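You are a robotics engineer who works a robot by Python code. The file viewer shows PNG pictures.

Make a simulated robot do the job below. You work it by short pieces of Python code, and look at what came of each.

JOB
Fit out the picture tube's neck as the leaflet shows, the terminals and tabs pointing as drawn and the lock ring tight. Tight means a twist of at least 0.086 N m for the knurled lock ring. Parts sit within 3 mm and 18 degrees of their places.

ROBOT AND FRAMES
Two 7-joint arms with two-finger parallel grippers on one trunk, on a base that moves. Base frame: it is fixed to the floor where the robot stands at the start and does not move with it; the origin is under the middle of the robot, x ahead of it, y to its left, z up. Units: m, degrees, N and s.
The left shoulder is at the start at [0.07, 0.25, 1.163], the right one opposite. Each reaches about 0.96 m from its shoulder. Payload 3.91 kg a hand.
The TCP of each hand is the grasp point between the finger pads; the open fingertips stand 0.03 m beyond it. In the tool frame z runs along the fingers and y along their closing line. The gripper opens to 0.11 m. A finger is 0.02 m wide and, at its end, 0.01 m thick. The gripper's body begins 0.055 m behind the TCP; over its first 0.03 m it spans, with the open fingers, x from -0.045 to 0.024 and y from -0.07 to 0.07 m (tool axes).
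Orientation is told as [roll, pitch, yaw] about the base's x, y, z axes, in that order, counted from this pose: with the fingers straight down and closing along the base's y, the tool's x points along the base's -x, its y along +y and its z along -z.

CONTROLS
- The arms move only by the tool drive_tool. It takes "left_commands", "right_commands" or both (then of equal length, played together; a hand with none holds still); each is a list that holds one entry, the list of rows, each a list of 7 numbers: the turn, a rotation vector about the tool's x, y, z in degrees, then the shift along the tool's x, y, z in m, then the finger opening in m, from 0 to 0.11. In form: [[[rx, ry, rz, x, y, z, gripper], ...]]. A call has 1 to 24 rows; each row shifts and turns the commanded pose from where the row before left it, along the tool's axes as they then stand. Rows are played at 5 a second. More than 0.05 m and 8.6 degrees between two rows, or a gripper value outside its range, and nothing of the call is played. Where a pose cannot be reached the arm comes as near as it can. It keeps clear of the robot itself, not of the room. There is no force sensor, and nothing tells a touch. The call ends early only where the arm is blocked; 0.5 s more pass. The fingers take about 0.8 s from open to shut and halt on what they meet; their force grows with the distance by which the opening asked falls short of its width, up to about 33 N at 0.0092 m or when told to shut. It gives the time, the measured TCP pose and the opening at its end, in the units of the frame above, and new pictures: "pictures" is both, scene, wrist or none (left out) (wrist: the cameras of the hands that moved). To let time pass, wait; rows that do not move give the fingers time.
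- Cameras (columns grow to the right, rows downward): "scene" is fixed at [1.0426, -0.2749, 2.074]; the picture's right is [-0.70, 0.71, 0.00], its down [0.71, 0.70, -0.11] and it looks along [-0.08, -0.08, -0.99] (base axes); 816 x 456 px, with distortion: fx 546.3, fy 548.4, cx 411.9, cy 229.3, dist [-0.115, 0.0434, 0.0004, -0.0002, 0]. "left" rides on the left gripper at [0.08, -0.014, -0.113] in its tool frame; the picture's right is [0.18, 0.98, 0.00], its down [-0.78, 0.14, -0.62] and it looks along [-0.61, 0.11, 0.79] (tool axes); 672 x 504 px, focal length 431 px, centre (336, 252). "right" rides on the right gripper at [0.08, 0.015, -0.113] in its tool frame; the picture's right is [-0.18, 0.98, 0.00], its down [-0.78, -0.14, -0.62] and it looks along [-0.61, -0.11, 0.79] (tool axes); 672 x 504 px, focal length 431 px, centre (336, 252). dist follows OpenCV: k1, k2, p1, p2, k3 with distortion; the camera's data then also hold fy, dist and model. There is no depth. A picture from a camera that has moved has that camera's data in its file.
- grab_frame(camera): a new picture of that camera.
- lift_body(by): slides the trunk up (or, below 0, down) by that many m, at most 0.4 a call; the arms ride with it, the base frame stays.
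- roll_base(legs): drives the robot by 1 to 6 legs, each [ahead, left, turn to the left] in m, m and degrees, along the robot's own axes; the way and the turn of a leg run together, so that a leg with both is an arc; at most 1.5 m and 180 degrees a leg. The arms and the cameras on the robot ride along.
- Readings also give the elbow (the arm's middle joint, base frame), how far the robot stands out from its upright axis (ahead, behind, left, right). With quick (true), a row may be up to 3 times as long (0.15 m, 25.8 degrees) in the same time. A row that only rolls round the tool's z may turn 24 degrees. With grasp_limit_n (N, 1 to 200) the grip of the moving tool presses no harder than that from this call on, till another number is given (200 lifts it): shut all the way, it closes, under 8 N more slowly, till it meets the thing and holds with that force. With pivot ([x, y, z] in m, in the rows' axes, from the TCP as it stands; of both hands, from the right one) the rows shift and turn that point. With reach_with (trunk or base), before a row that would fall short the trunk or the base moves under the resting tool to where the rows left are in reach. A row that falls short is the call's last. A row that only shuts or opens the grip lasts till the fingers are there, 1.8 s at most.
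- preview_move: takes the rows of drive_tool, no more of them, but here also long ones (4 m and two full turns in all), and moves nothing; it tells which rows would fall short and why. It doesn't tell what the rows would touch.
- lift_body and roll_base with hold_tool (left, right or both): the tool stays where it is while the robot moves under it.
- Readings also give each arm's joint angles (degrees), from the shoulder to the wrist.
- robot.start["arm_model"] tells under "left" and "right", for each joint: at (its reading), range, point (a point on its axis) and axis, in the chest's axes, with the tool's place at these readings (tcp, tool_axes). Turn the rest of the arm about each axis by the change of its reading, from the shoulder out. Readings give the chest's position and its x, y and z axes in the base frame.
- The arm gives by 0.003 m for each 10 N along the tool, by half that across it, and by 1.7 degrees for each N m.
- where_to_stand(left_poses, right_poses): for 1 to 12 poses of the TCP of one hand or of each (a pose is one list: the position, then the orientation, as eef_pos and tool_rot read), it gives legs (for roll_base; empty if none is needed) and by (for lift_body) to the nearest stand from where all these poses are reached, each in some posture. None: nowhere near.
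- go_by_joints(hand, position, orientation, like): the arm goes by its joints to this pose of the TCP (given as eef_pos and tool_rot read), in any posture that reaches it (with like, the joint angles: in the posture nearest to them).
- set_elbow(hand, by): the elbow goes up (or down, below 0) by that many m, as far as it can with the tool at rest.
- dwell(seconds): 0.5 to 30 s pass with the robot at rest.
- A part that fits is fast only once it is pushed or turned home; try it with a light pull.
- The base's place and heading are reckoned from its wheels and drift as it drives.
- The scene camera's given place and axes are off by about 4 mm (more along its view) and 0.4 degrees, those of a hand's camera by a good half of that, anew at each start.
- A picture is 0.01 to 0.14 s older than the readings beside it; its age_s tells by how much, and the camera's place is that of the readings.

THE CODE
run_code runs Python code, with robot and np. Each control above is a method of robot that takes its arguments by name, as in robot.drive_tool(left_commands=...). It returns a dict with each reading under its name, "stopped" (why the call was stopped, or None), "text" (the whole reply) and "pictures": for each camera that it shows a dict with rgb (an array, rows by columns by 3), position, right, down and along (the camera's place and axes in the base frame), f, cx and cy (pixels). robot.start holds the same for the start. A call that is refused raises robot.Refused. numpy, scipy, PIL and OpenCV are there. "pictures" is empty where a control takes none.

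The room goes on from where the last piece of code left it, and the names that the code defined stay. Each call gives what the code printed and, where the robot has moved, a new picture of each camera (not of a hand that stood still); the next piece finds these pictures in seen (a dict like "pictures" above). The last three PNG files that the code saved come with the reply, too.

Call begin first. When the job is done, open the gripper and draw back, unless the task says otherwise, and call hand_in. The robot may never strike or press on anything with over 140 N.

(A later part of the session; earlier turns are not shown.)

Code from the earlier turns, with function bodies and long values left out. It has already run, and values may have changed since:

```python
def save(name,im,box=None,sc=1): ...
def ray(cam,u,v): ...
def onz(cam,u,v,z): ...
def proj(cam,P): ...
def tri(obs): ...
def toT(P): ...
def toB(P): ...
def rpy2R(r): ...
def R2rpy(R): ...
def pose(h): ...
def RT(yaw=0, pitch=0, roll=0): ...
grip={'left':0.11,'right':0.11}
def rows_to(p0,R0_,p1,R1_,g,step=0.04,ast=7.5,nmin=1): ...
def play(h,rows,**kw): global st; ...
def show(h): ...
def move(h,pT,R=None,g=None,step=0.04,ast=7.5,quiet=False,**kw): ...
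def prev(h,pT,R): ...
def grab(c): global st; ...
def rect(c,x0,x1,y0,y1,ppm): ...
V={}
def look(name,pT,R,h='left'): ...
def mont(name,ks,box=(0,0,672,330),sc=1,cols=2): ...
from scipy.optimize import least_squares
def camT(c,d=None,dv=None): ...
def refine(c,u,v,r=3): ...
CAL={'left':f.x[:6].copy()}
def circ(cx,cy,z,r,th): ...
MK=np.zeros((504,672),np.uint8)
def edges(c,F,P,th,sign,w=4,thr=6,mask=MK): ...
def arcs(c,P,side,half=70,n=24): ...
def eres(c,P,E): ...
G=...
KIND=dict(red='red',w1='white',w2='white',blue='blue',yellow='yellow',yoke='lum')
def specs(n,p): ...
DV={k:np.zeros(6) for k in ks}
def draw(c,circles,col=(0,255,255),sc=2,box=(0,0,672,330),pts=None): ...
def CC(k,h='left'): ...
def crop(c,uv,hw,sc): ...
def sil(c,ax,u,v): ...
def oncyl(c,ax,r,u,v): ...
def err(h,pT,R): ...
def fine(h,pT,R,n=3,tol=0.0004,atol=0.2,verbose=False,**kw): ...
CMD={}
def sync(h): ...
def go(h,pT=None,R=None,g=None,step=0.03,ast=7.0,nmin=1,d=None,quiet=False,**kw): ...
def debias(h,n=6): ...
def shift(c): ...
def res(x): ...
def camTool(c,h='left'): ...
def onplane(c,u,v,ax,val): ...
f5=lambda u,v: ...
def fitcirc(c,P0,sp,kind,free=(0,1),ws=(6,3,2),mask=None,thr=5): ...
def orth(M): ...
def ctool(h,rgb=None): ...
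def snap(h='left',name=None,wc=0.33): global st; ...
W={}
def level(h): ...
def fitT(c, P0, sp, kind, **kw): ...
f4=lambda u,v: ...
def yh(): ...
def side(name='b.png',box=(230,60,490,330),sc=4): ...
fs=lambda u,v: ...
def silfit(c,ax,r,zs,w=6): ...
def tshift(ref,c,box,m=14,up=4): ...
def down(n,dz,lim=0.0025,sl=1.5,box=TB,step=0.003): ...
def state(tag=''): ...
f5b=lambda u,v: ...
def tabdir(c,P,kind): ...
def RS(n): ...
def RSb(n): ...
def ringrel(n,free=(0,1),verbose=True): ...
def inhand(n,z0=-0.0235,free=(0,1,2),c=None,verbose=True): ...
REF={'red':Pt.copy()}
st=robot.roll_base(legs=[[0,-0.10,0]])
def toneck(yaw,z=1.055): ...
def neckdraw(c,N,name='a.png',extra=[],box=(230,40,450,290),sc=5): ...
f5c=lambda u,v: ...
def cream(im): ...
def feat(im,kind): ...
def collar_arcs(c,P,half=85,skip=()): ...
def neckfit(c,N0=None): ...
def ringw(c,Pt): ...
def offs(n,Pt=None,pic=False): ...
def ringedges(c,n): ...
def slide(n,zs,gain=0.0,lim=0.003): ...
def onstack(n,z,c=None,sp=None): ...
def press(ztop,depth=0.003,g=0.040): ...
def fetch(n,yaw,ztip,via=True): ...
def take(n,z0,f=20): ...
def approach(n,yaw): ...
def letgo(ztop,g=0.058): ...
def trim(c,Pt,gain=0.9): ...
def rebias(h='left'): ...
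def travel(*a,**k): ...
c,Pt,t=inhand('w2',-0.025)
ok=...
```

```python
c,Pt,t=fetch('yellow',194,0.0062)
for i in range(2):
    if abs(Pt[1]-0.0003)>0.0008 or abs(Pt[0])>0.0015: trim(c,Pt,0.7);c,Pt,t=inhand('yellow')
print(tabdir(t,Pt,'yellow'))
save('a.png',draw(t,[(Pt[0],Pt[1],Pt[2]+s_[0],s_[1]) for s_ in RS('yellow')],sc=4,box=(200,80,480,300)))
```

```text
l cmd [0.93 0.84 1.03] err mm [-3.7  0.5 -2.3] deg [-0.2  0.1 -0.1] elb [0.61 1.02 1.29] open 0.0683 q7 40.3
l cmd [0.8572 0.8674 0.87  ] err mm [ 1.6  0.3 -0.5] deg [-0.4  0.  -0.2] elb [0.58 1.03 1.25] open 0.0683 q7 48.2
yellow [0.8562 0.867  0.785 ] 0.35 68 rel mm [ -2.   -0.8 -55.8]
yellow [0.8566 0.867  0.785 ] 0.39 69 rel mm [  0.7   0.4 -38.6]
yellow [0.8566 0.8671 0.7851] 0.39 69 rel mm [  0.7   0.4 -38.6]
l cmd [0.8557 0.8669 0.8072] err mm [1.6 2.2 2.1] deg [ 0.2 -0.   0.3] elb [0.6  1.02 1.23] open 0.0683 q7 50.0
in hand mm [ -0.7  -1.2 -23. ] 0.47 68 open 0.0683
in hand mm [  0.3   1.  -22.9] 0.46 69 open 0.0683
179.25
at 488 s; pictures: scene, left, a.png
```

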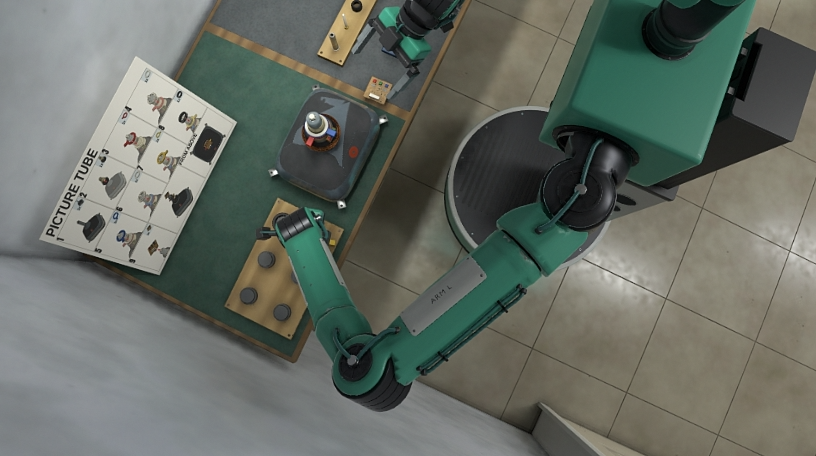

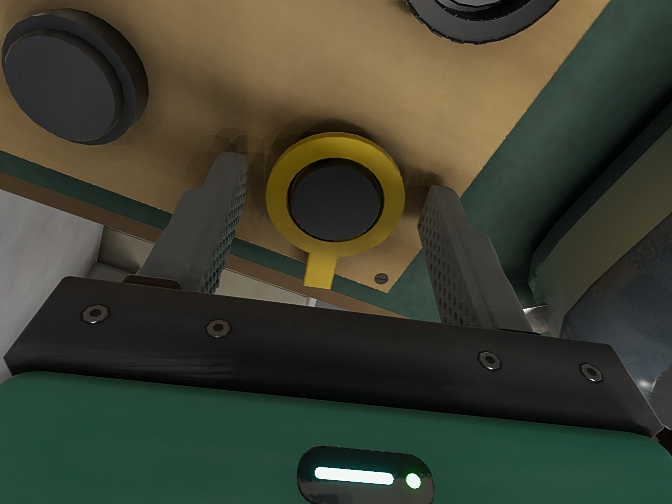

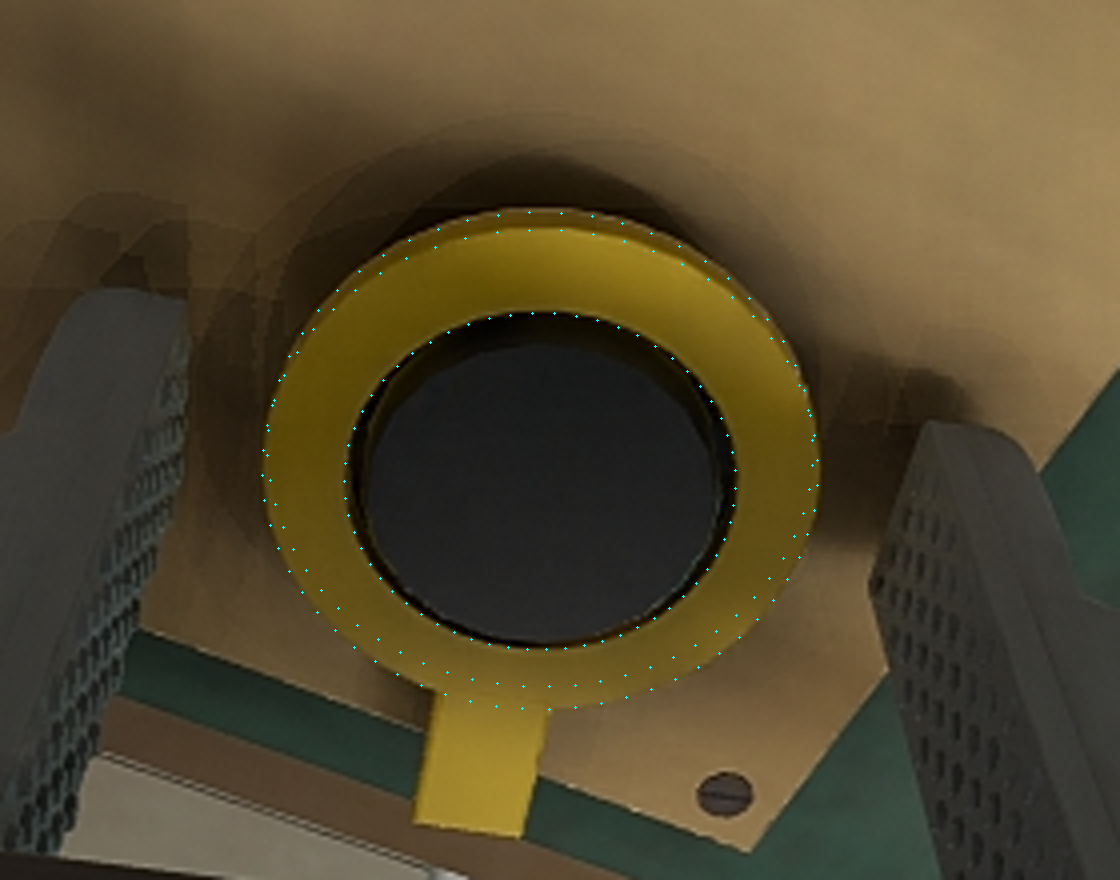

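```python
take('yellow',-0.0232)
```

```text
in hand mm [ -0.3   0.4 -23.4] 0.43 68 open 0.0493
in hand mm [ -0.3   0.4 -23.5] 0.45 68 open 0.0493
l cmd [0.8554 0.8657 0.8592] err mm [ 1.2 -0.   0.7] deg [0.1 0.  0.2] elb [0.59 1.03 1.25] open 0.0493 q7 49.6
in hand mm [ -0.3   0.3 -23.5] 0.26 68 open 0.0493
tab in hand 179.25
at 493 s; pictures: scene, left, a.png
```

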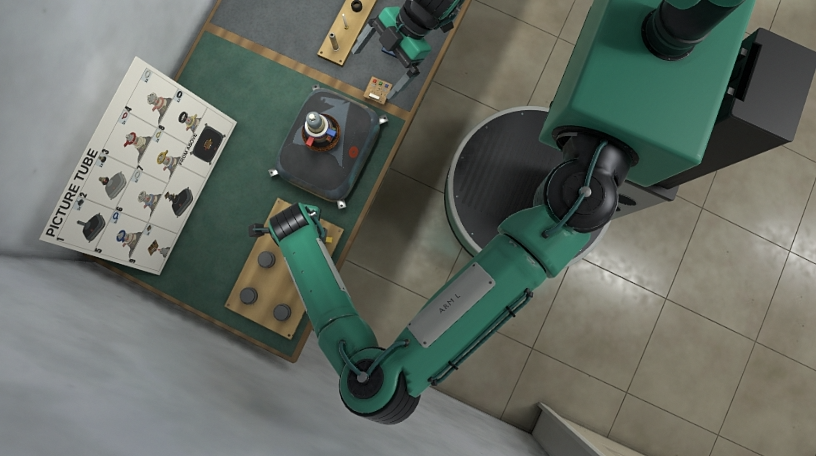

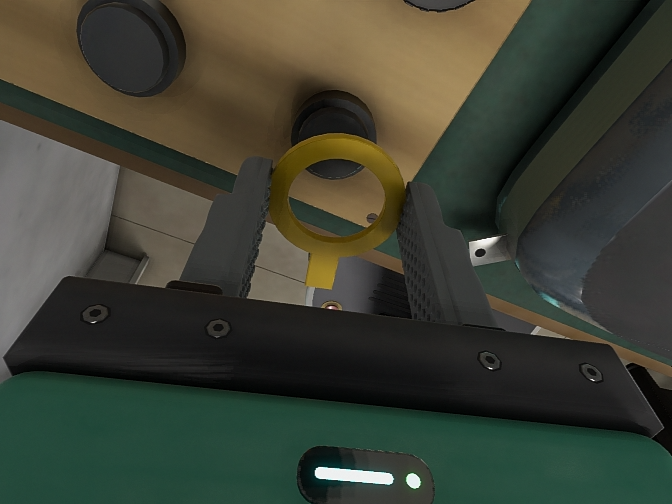

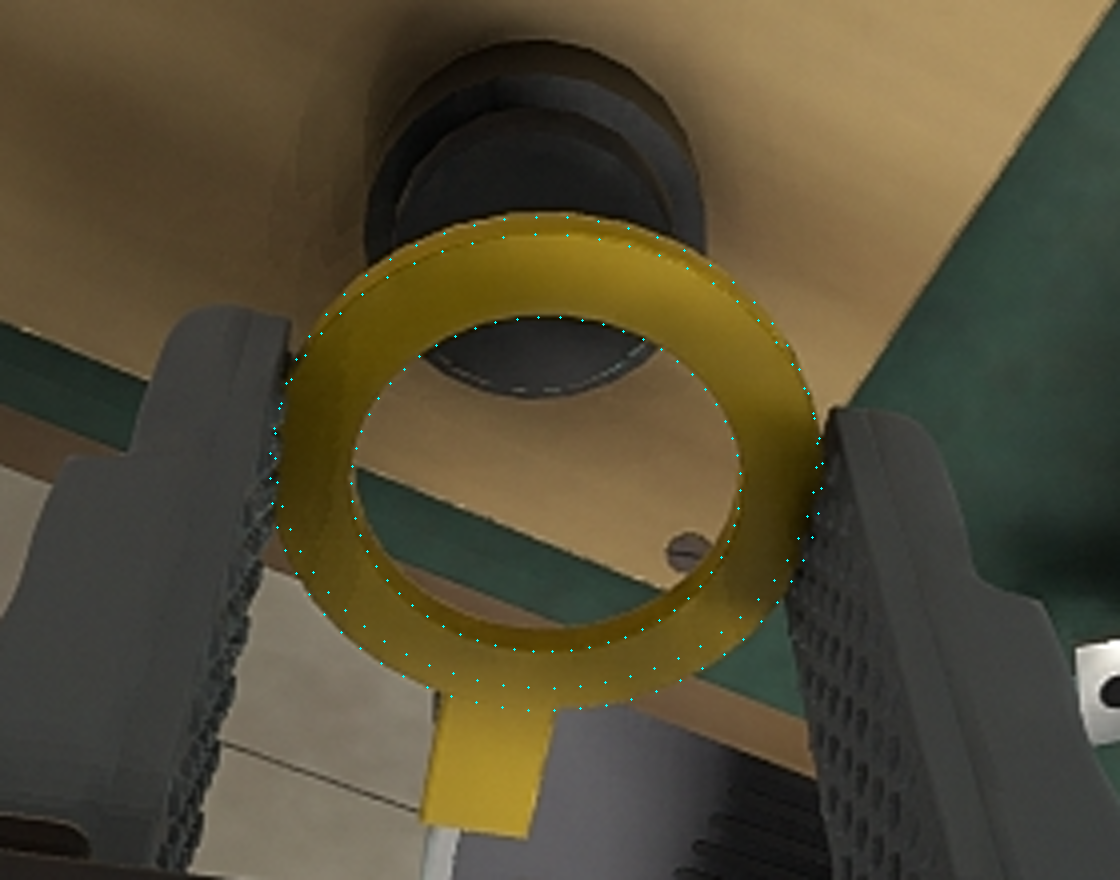

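```python
SKIP=[(88,22)]
approach('yellow',271.0)
```

```text
l cmd [0.8554 0.8657 1.    ] err mm [1.5 0.8 2.9] deg [ 0.1 -0.3 -0. ] elb [0.54 1.05 1.28] open 0.0493 q7 78.4
l cmd [0.93 0.78 1.07] err mm [-2.1  1.  -0.7] deg [ 0.2 -0.1 -0.2] elb [0.63 1.01 1.29] open 0.0493 q7 116.4
l cmd [0.9261 0.6501 1.07  ] err mm [-1.2  0.6 -1.3] deg [ 0.   0.  -0.2] elb [0.71 0.95 1.31] open 0.0493 q7 148.4
l cmd [0.9261 0.6501 1.055 ] err mm [-0.8  0.1 -1.6] deg [ 0.   0.  -0.2] elb [0.71 0.95 1.31] open 0.0493 q7 148.4
ring z 1.0309 neck [0.9255 0.6503] 0.14 22 off mm [0.2 0.2] in hand [ -0.1   0.4 -23.5] err [-0.5  0.4 -0.6] [-0.1  0.1  0.2]
ring z 1.0058 neck [0.9258 0.6502] 0.08 23 off mm [0.3 0.2] in hand [  0.    0.4 -23.4] err [-0.6  0.1 -0.8] [ 0.1 -0.4  0.3]
ring z 0.9848 neck [0.9263 0.6507] 0.08 23 off mm [-0.5  0.3] in hand [ -0.2   0.3 -23.5] err [ 0.5  0.4 -0.2] [ 0.1 -0.4  0.3]
ring z 0.9838 neck [0.9258 0.6506] 0.13 22 off mm [0.1 0.5] in hand [ -0.3   0.3 -23.6] err [-0.2 -0.1 -1.1] [ 0.1 -0.4  0.3]
[0.0, -1.0]
at 508 s; pictures: scene, left, a.png, b.png
```

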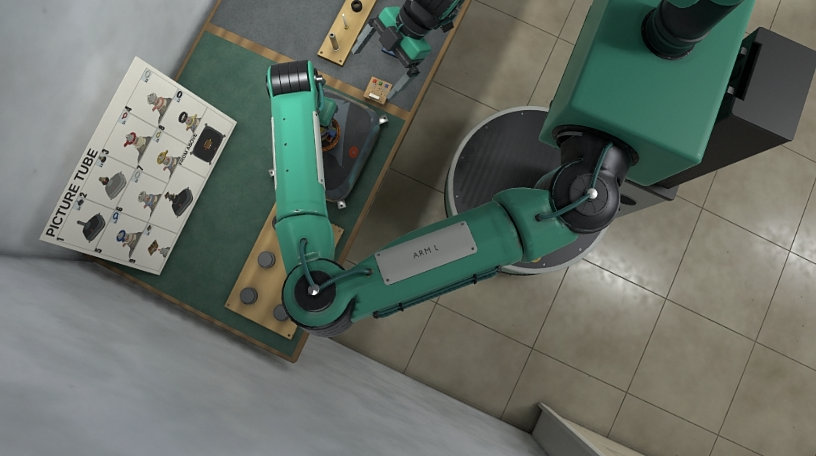

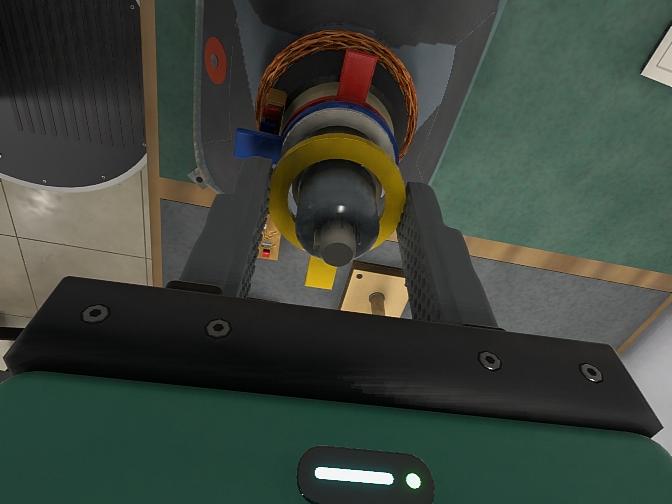

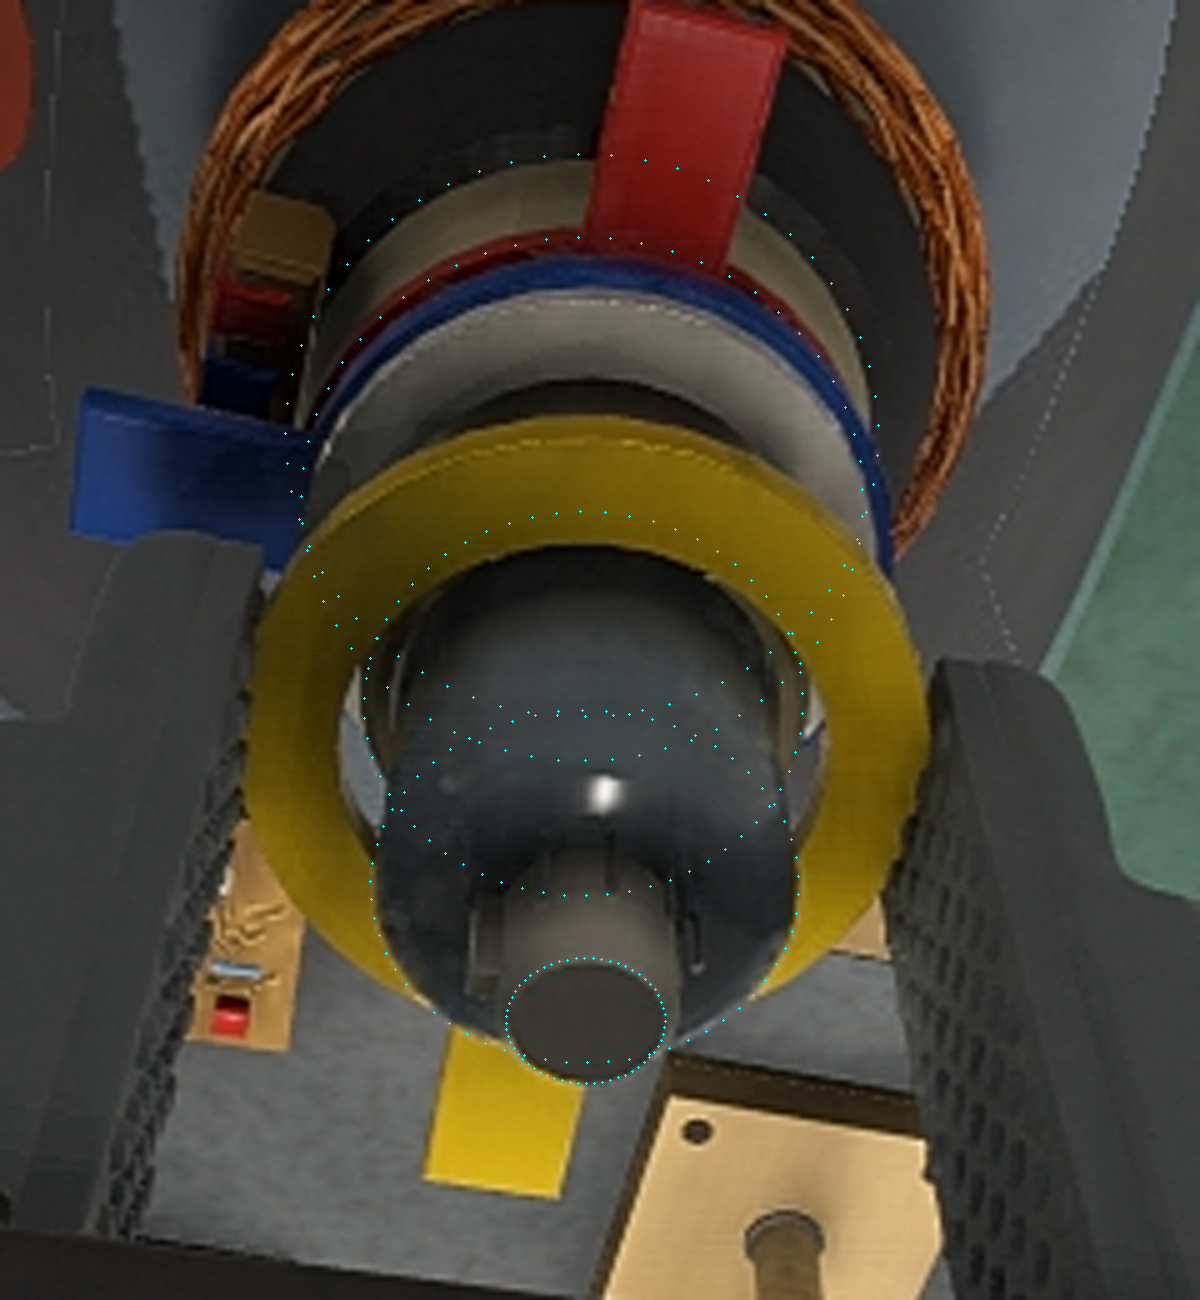

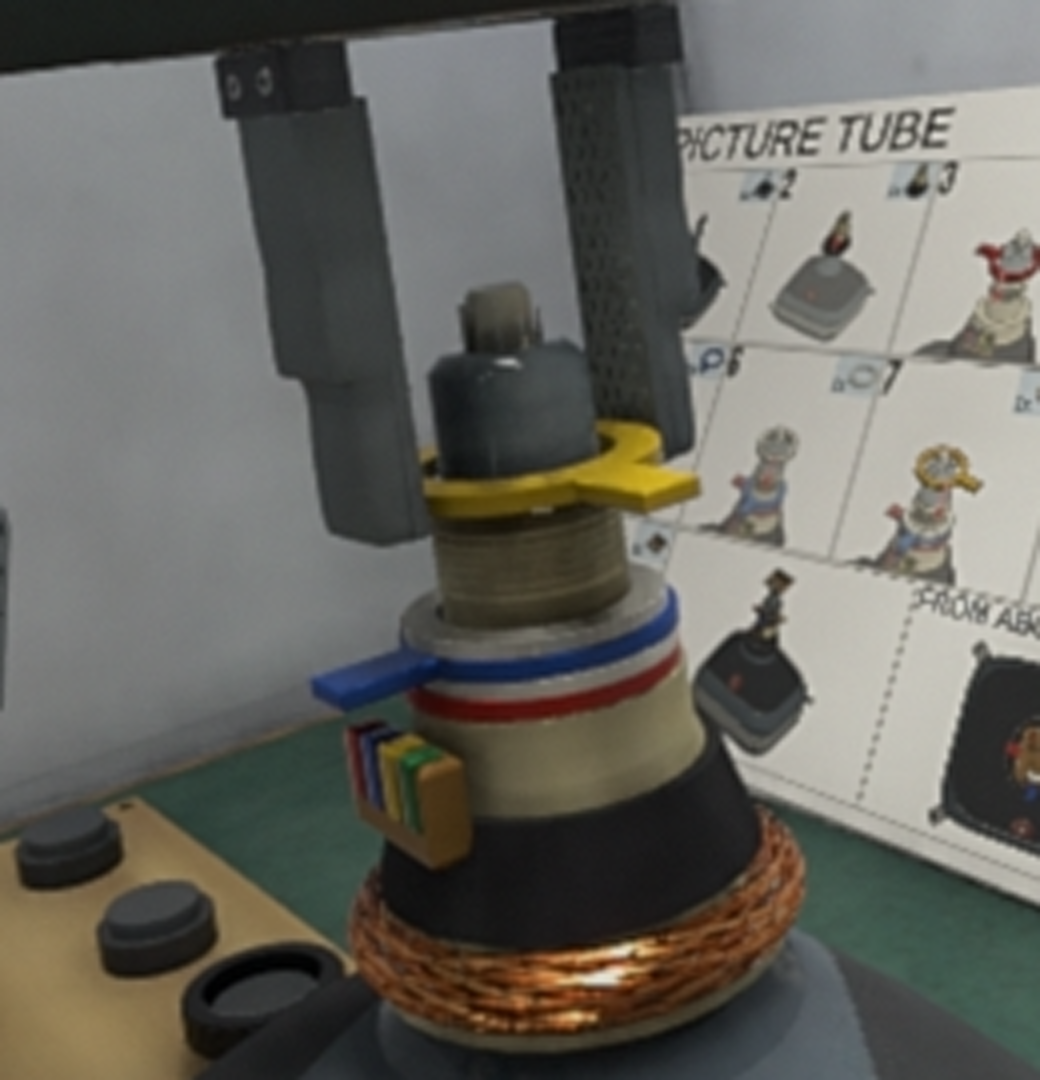

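```python
ZB=-0.0005
go('left',d=[0.0002,0.0003,0],quiet=True)
ok=slide('yellow',[0.981,0.978,0.975,0.970],gain=0.5)
if ok: ok=slide('yellow',[0.9645])
cr=side('a.png')
if ok:
    letgo(0.9613,g=0.060);cr=side()
```

```text
ring z 0.9808 neck [0.926  0.6506] 0.07 23 off mm [-0.2 -0.2] in hand [ -0.3   0.3 -23.6] err [ 0.1  0.2 -0.7] [ 0.1 -0.4  0.3]
   edges [0.1, -1.1]
ring z 0.9772 neck [0.926  0.6504] 0.1 22 off mm [ 0.2 -0.4] in hand [ -0.3   0.3 -23.7] err [-0.3  0.3 -1.3] [ 0.1 -0.4  0.3]
   edges [0.1, -1.2]
ring z 0.9742 neck [0.9254 0.6503] 0.09 22 off mm [-0.5 -0.5] in hand [ -0.3   0.2 -23.7] err [-0.4  0.4 -1.3] [ 0.1 -0.4  0.3]
   edges [0.0, -1.2]
ring z 0.9695 neck [0.9256 0.6509] 0.1 23 off mm [-0.8  0.6] in hand [ -0.3   0.2 -23.6] err [ 0.4  0.2 -1. ] [ 0.1 -0.4  0.3]
   edges [-0.1, 0.2]
ring z 0.9639 neck [0.9255 0.6511] 0.11 23 off mm [0.3 0.8] in hand [ -0.2   0.3 -23.5] err [-0.4 -0.1 -1.1] [ 0.1 -0.4  0.3]
   edges [-0.4, 0.1]
press: free err -1.0 tips stop at 0.9601 err [-0.  -0.2  1.3] [-0.1 -0.   0.4]
l cmd [0.9261 0.6501 1.07  ] err mm [-1.8  0.5 -1.4] deg [ 0.  -0.3  0.3] elb [0.71 0.95 1.31] open 0.0656 q7 149.1
at 525 s; pictures: scene, left, a.png, b.png
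```

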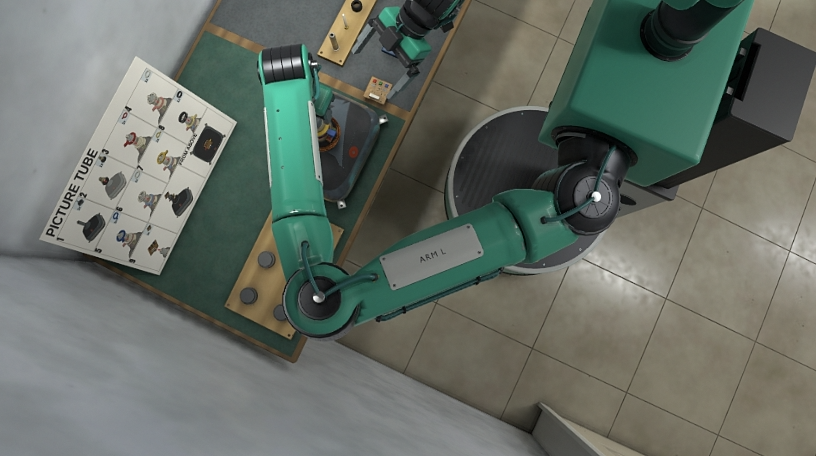

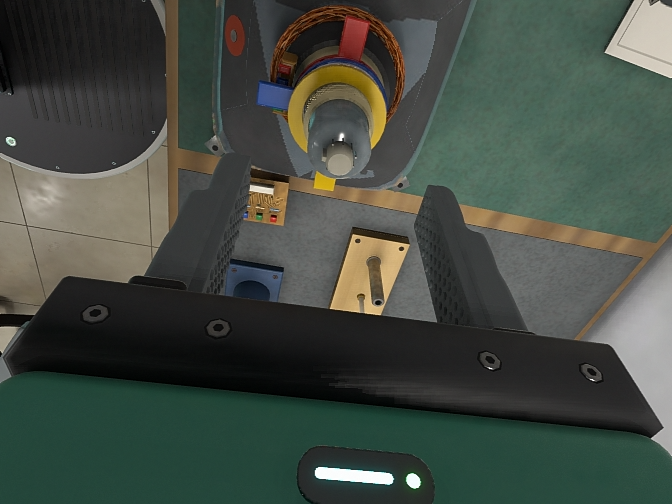

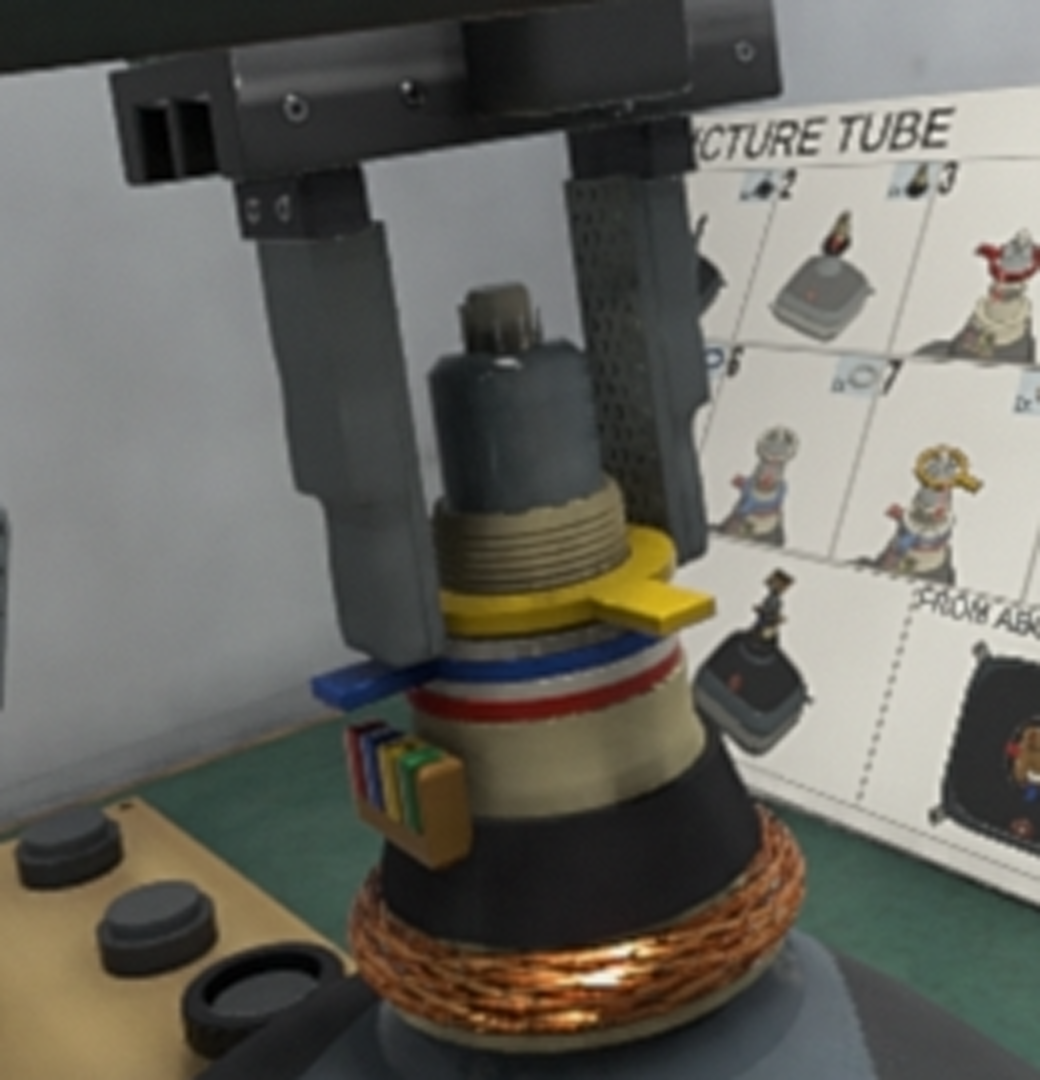

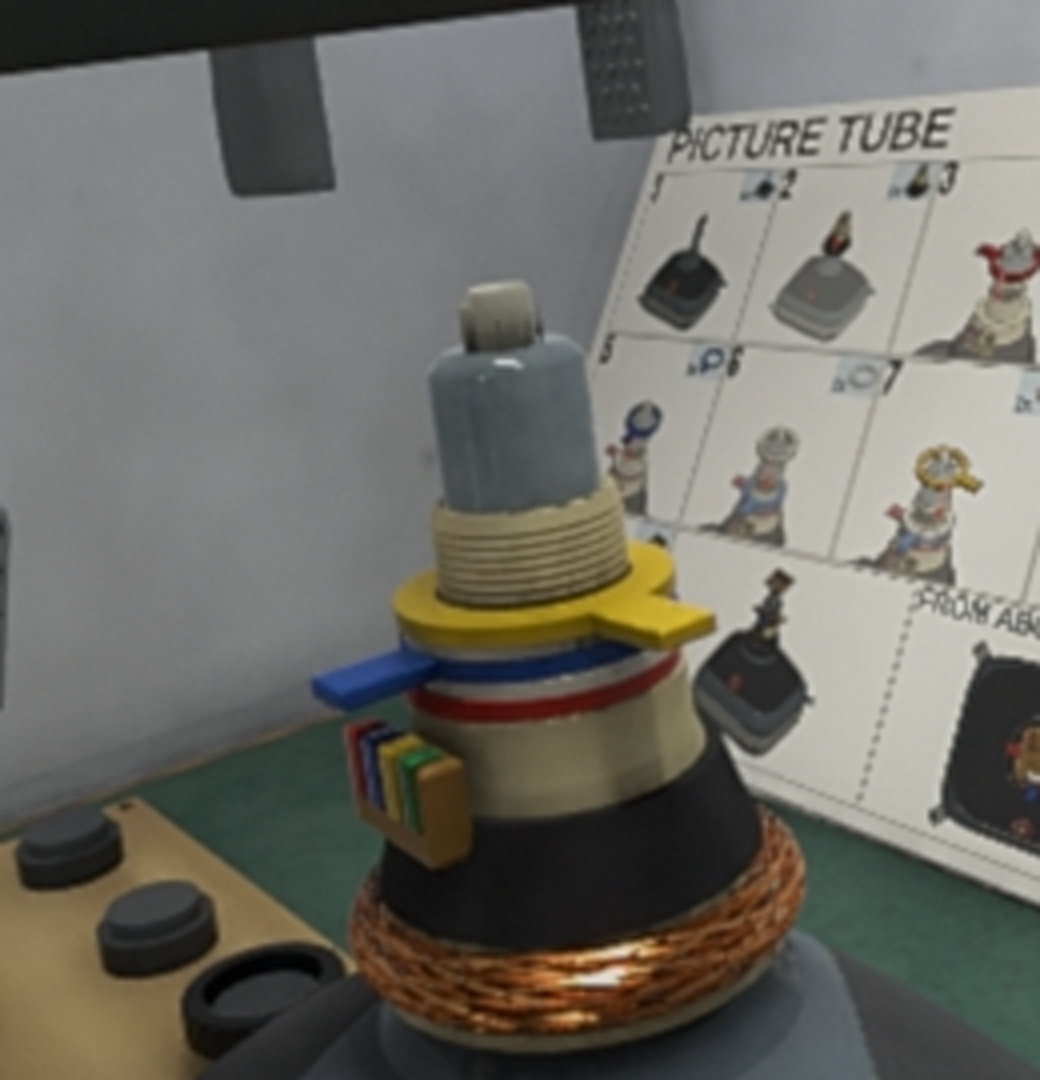

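```python
G['black']=[0.9469,0.8646,0.7945,0.026,0.018,0.012]
grip['left']=0.075
travel([0.93,0.84,1.03],RT(210),step=0.03,chunk=0.12)
travel([0.947,0.8646,0.87],RT(178.5),step=0.03,chunk=0.08)
go('left',[0.947,0.8646,0.84],step=0.015,quiet=True);level('left')
c=snap('left','bk1');P=G['black']
save('a.png',draw(c,[(P[0],P[1],P[2],0.026),(P[0],P[1],P[2],0.018),(P[0],P[1],P[2]-0.012,0.026)],sc=6,box=(250,80,430,260)))
cj=camT(V['j'],CAL['left'],DV['j'])
save('b.png',draw(cj,[(P[0],P[1],P[2],0.026),(P[0],P[1],P[2],0.018),(P[0],P[1],P[2]-0.012,0.026)],sc=7,box=(430,20,590,150)))
```

```text
l cmd [0.93 0.84 1.03] err mm [-2.8 -0.1 -1.7] deg [-0.1 -0.1  0.4] elb [0.6  1.02 1.28] open 0.0747 q7 63.3
l cmd [0.947  0.8646 0.87  ] err mm [1.3 1.2 1.8] deg [-0.  -0.4  0.6] elb [0.64 1.   1.23] open 0.0747 q7 26.8
at 535 s; pictures: scene, left, a.png, b.png
```

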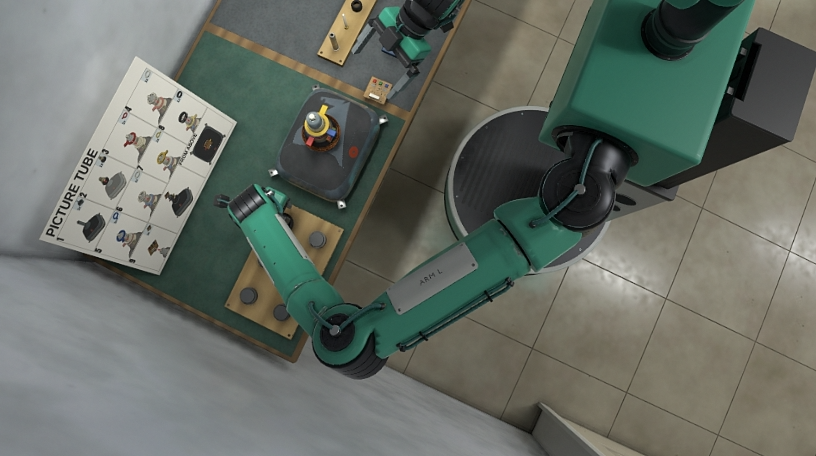

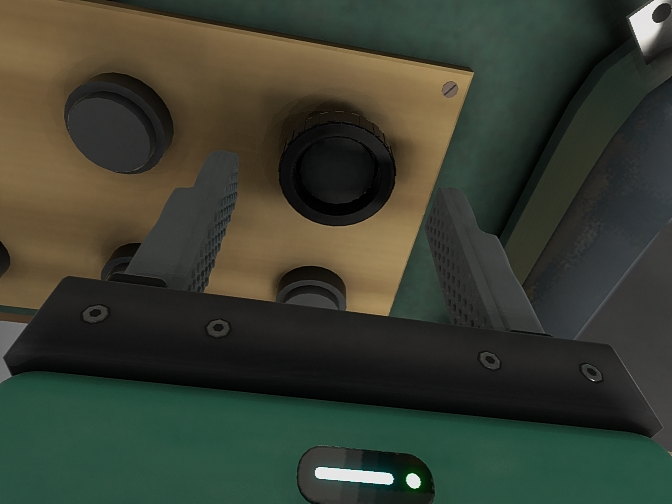

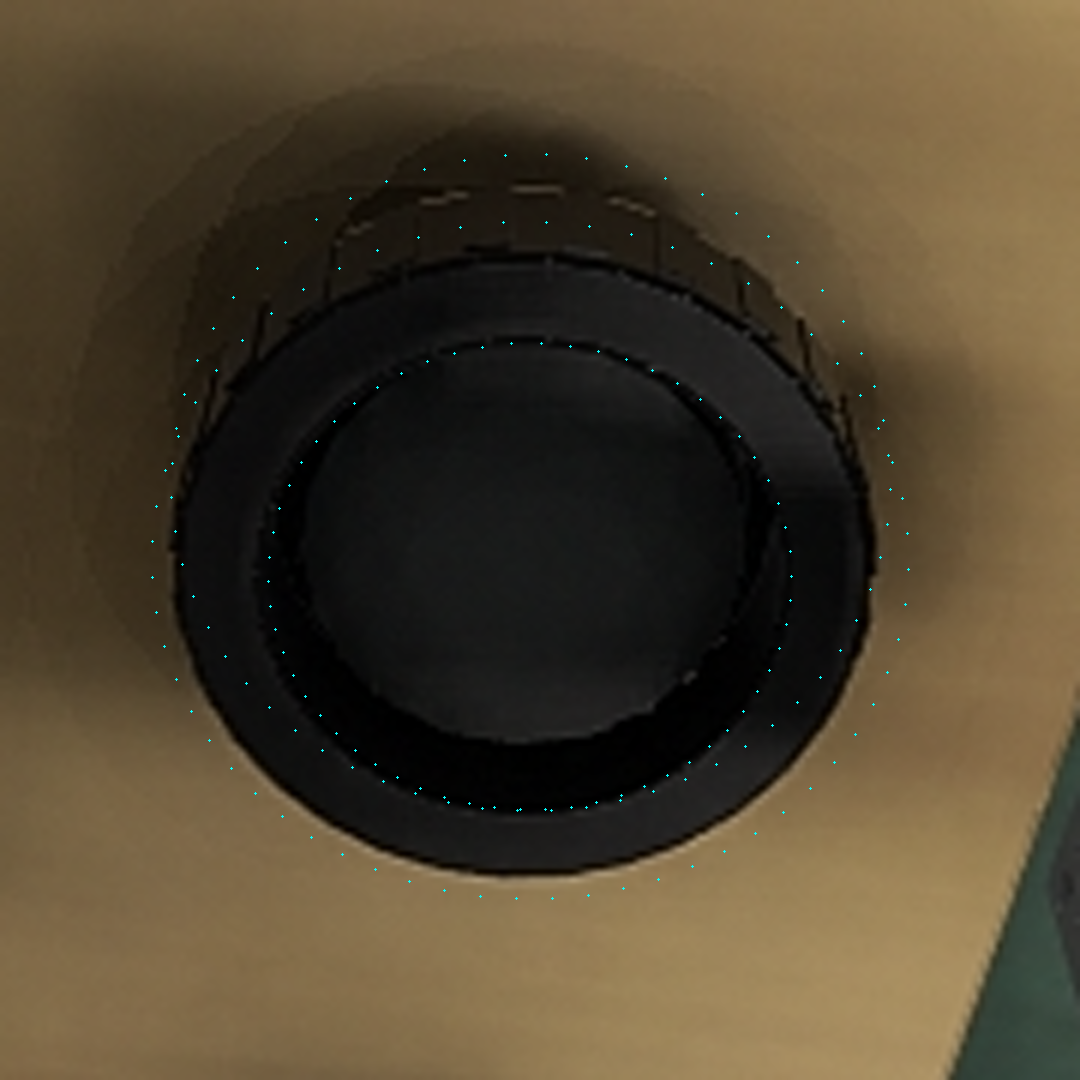

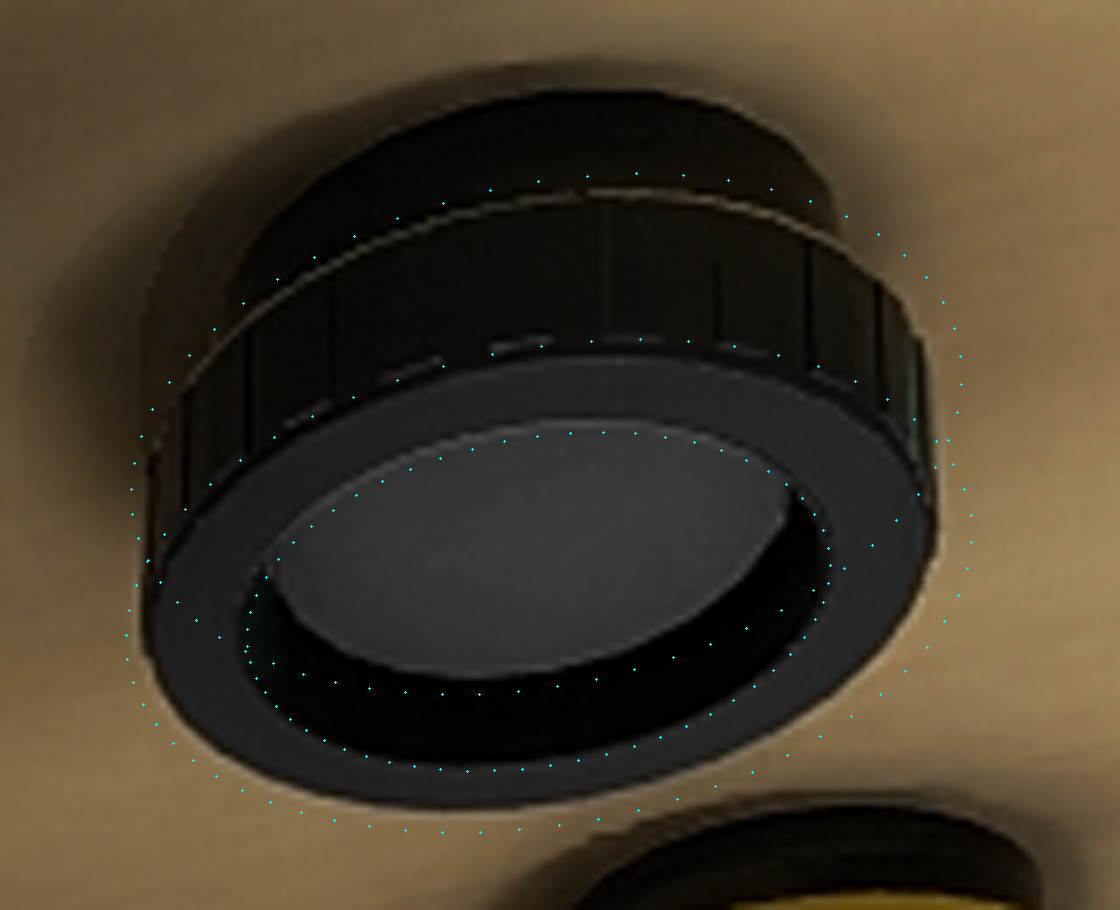

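```python
KIND['black']='dark'
_RS=RS
def RS(n): return [(0,0.0240,'far',1,95),(0,0.018,'far',1,75)] if n=='black' else _RS(n)
P0=[0.947,0.8646,0.794]
cs=[W['bk1']]+[camT(V[k],CAL['left'],DV[k]) for k in 'cefj']
x=np.array([*P0,0.024,0.018])
for w in(6,3,2):
    Es=[(cc,j,edges(cc,feat(cc['rgb'],'dark'),(*x[:3],x[3+j]),arcs(cc,x,'far',(90,70)[j]),1,w,4,MK if cc is not cs[0] else None)) for cc in cs for j in(0,1)]
    f=least_squares(lambda x:np.concatenate([eres(cc,(*x[:3],x[3+j]),E) for cc,j,E in Es if len(E)]),x,loss='cauchy',x_scale=0.001);x=f.x
print(x,np.median(abs(f.fun)))
G['black'][:3]=x[:3];RO,RI=x[3],x[4]
def RS(n): return [(0,RO,'far',1,95),(0,RI,'far',1,70)] if n=='black' else _RS(n)
c,P=ringrel('black');ringrel('black',(0,1,2))
go('left',d=[*(P-c['tcp'])[:2],-0.012],step=0.006,quiet=True)
c,P=ringrel('black');c,P2=ringrel('black',(0,1,2))
rel=(P+P2)/2-c['tcp']
go('left',d=[*(0.6*rel[:2]),rel[2]+0.021],step=0.005)
c,Pt,t=inhand('black',-0.021)
for i in range(2):
    if abs(Pt[1]-0.0003)>0.0007 or abs(Pt[0])>0.0007: trim(c,Pt,0.6);c,Pt,t=inhand('black',-0.021)
save('a.png',draw(t,[(*Pt,RO),(*Pt,RI)],sc=5,box=(220,100,460,300)))
```

```text
[0.9468 0.865  0.7935 0.0244 0.0186] 0.16648234230789083
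black [0.9465 0.865  0.7935] 0.18 46 rel mm [ -2.2  -0.  -46.7]
black [0.9456 0.8649 0.7922] 0.12 48 rel mm [ -3.1  -0.2 -48. ]
black [0.9483 0.8659 0.7935] 0.21 46 rel mm [  0.1  -0.3 -35.1]
black [0.9472 0.8657 0.7921] 0.14 48 rel mm [ -1.   -0.6 -36.6]
l cmd [0.9445 0.8643 0.8131] err mm [1.5 1.1 1.5] deg [ 0.1  0.4 -0.4] elb [0.65 0.99 1.21] open 0.0747 q7 24.9
in hand mm [  0.   -0.4 -22.1] 0.18 46 open 0.0747
at 539 s; pictures: scene, left, a.png
```

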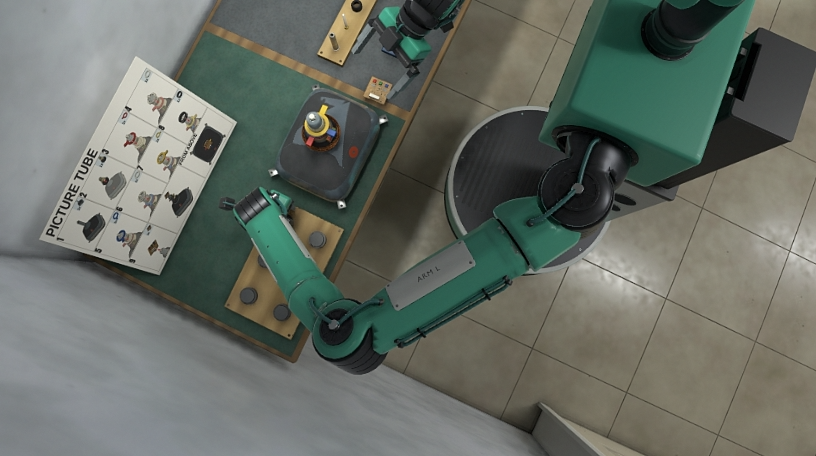

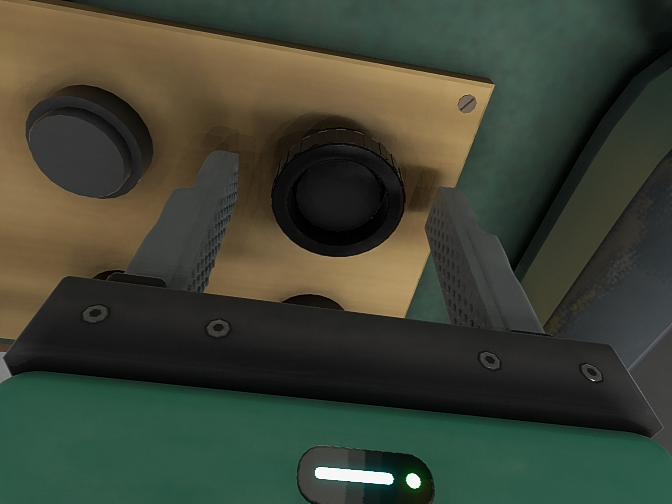

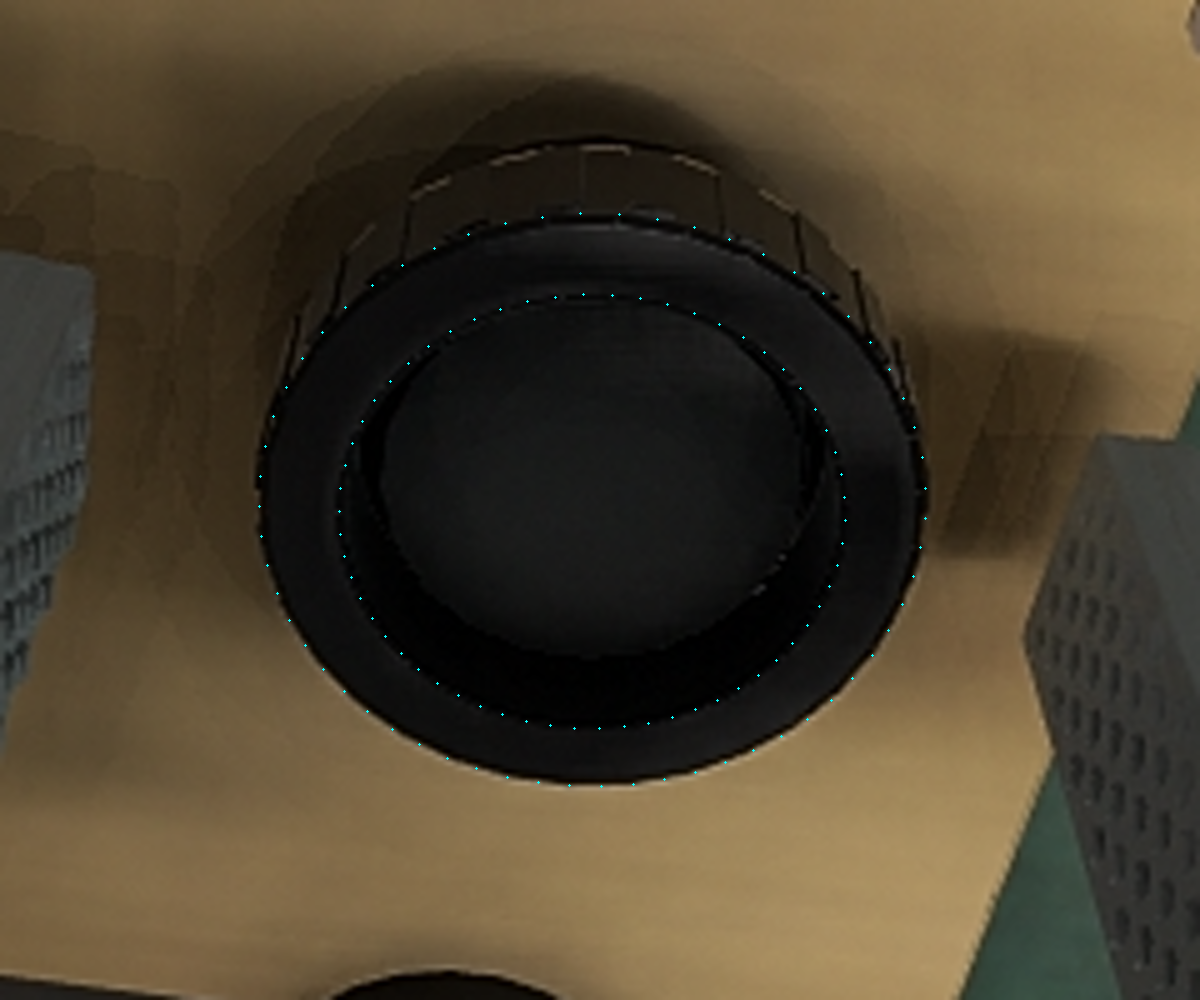

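```python
go('left',g=0.0,grasp_limit_n=18,quiet=True);go('left',nmin=2,quiet=True)
inhand('black',-0.0215);assert st['left_opening']>0.04
go('left',d=[0,0,0.015],step=0.004,quiet=True);c,P1,t=inhand('black',-0.0215)
go('left',d=[0,0,0.035],step=0.01);c,Pt,t=inhand('black',-0.0215)
inhand('black',-0.0215,free=(0,1),c=c)
W['bkh']=c
save('a.png',draw(t,[(*Pt,RO),(*Pt,RI),(Pt[0],Pt[1],Pt[2]-0.012,RI)],sc=5,box=(220,100,460,300)))
```

```text
in hand mm [ -0.3   0.2 -22.3] 0.16 45 open 0.0476
in hand mm [ -0.5   0.2 -22.5] 0.24 41 open 0.0476
l cmd [0.9445 0.8643 0.8631] err mm [0.9 2.2 0.9] deg [ 0.1 -0.1 -0.4] elb [0.64 1.   1.23] open 0.0476 q7 26.1
in hand mm [ -0.4   0.2 -22.5] 0.3 38 open 0.0476
in hand mm [  0.4   0.3 -21.5] 0.36 38 open 0.0476
at 545 s; pictures: scene, left, a.png
```

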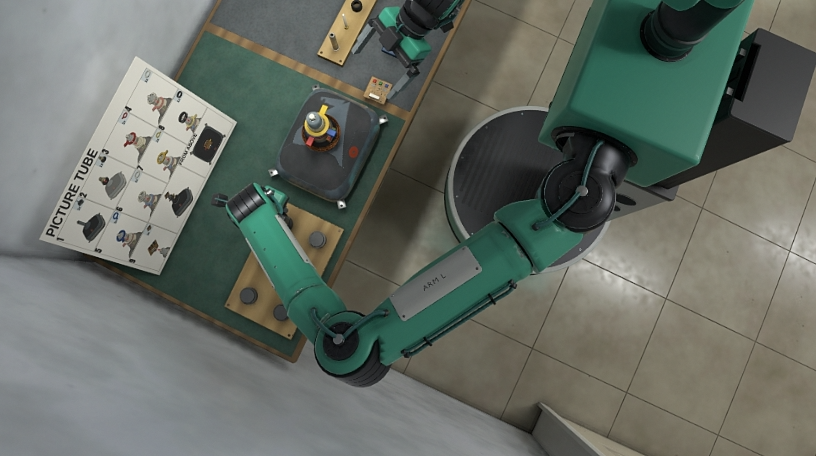

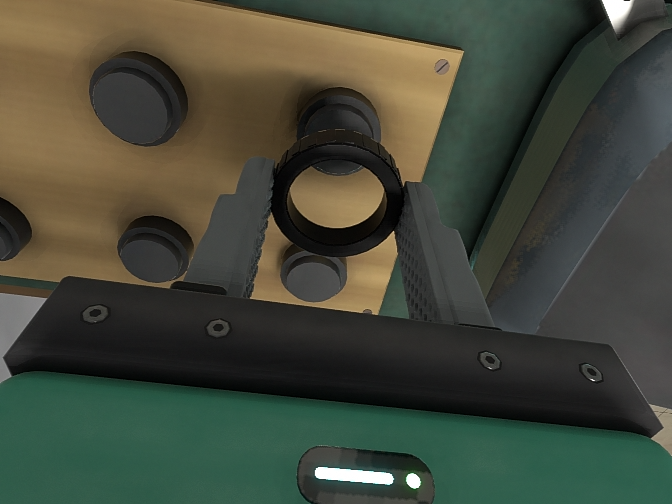

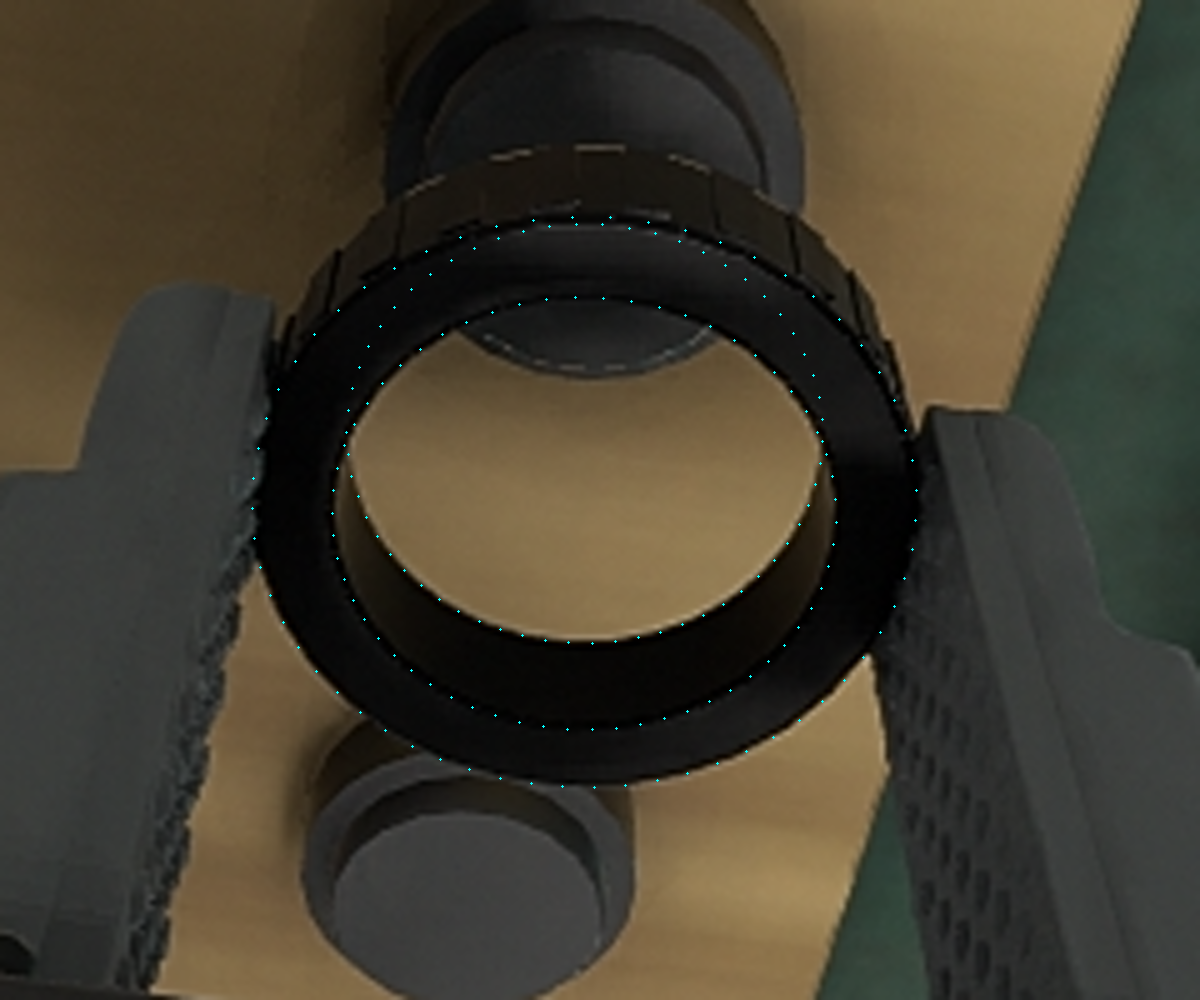

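```python
REF['black']=np.array([0.0,0.0003,-0.0218]);n='black';ZB=0
toneck(275,z=1.058);assert st['left_opening']>0.04
c,d,w=offs(n)
go('left',d=[*(0.8*d),-0.020],step=0.008,quiet=True)
c,d,w=offs(n)
go('left',d=[*(0.5*d),0.993-(CMD['left'][0][2]+REF[n][2]+ZB)],step=0.006,quiet=True)
c,d,w=offs(n)
if np.linalg.norm(d)>0.0004: go('left',d=[*(0.6*d),0],quiet=True)
c,d,w=offs(n,pic=True)
cr=side();print(st['left_joint angles'])
```

```text
l cmd [0.9445 0.8643 1.    ] err mm [1.3 2.  0.9] deg [ 0.   0.1 -0.6] elb [0.61 1.02 1.28] open 0.0476 q7 64.8
l cmd [0.93 0.78 1.07] err mm [-0.3  2.2  0.3] deg [-0.2  0.1 -0.8] elb [0.63 1.   1.3 ] open 0.0476 q7 115.5
l cmd [0.9261 0.6501 1.07  ] err mm [ 0.4 -0.6  1.1] deg [ 0.2  0.2 -0.6] elb [0.7  0.94 1.31] open 0.0476 q7 151.7
l cmd [0.9261 0.6501 1.058 ] err mm [-1.1  0.7  2. ] deg [ 0.3  0.3 -0.6] elb [0.71 0.95 1.31] open 0.0476 q7 151.8
ring z 1.0375 neck [0.9257 0.6503] 0.16 21 off mm [-0.2  0.6] in hand [ -0.2   0.2 -22.2] err [-0.1 -0.4  1.3] [ 0.1 -0.3  0.1]
ring z 1.0176 neck [0.9257 0.6505] 0.13 22 off mm [-0.4 -0.7] in hand [ -0.4   0.2 -22.5] err [0.4 0.6 1.4] [ 0.1 -0.3  0.1]
ring z 0.9934 neck [0.9249 0.6511] 0.07 22 off mm [-0.7  0.7] in hand [  0.6   0.3 -21.5] err [0.1 0.2 0.4] [ 0.1 -0.3  0.1]
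ring z 0.9934 neck [0.9248 0.6512] 0.09 22 off mm [-0.7  0.7] in hand [  0.6   0.3 -21.4] err [ 0.4 -0.1  0.4] [ 0.1 -0.3  0.1]
[96.1, 47.4, -106.4, 106.6, -89.9, 77.3, 153.3]
at 558 s; pictures: scene, left, a.png, b.png
```

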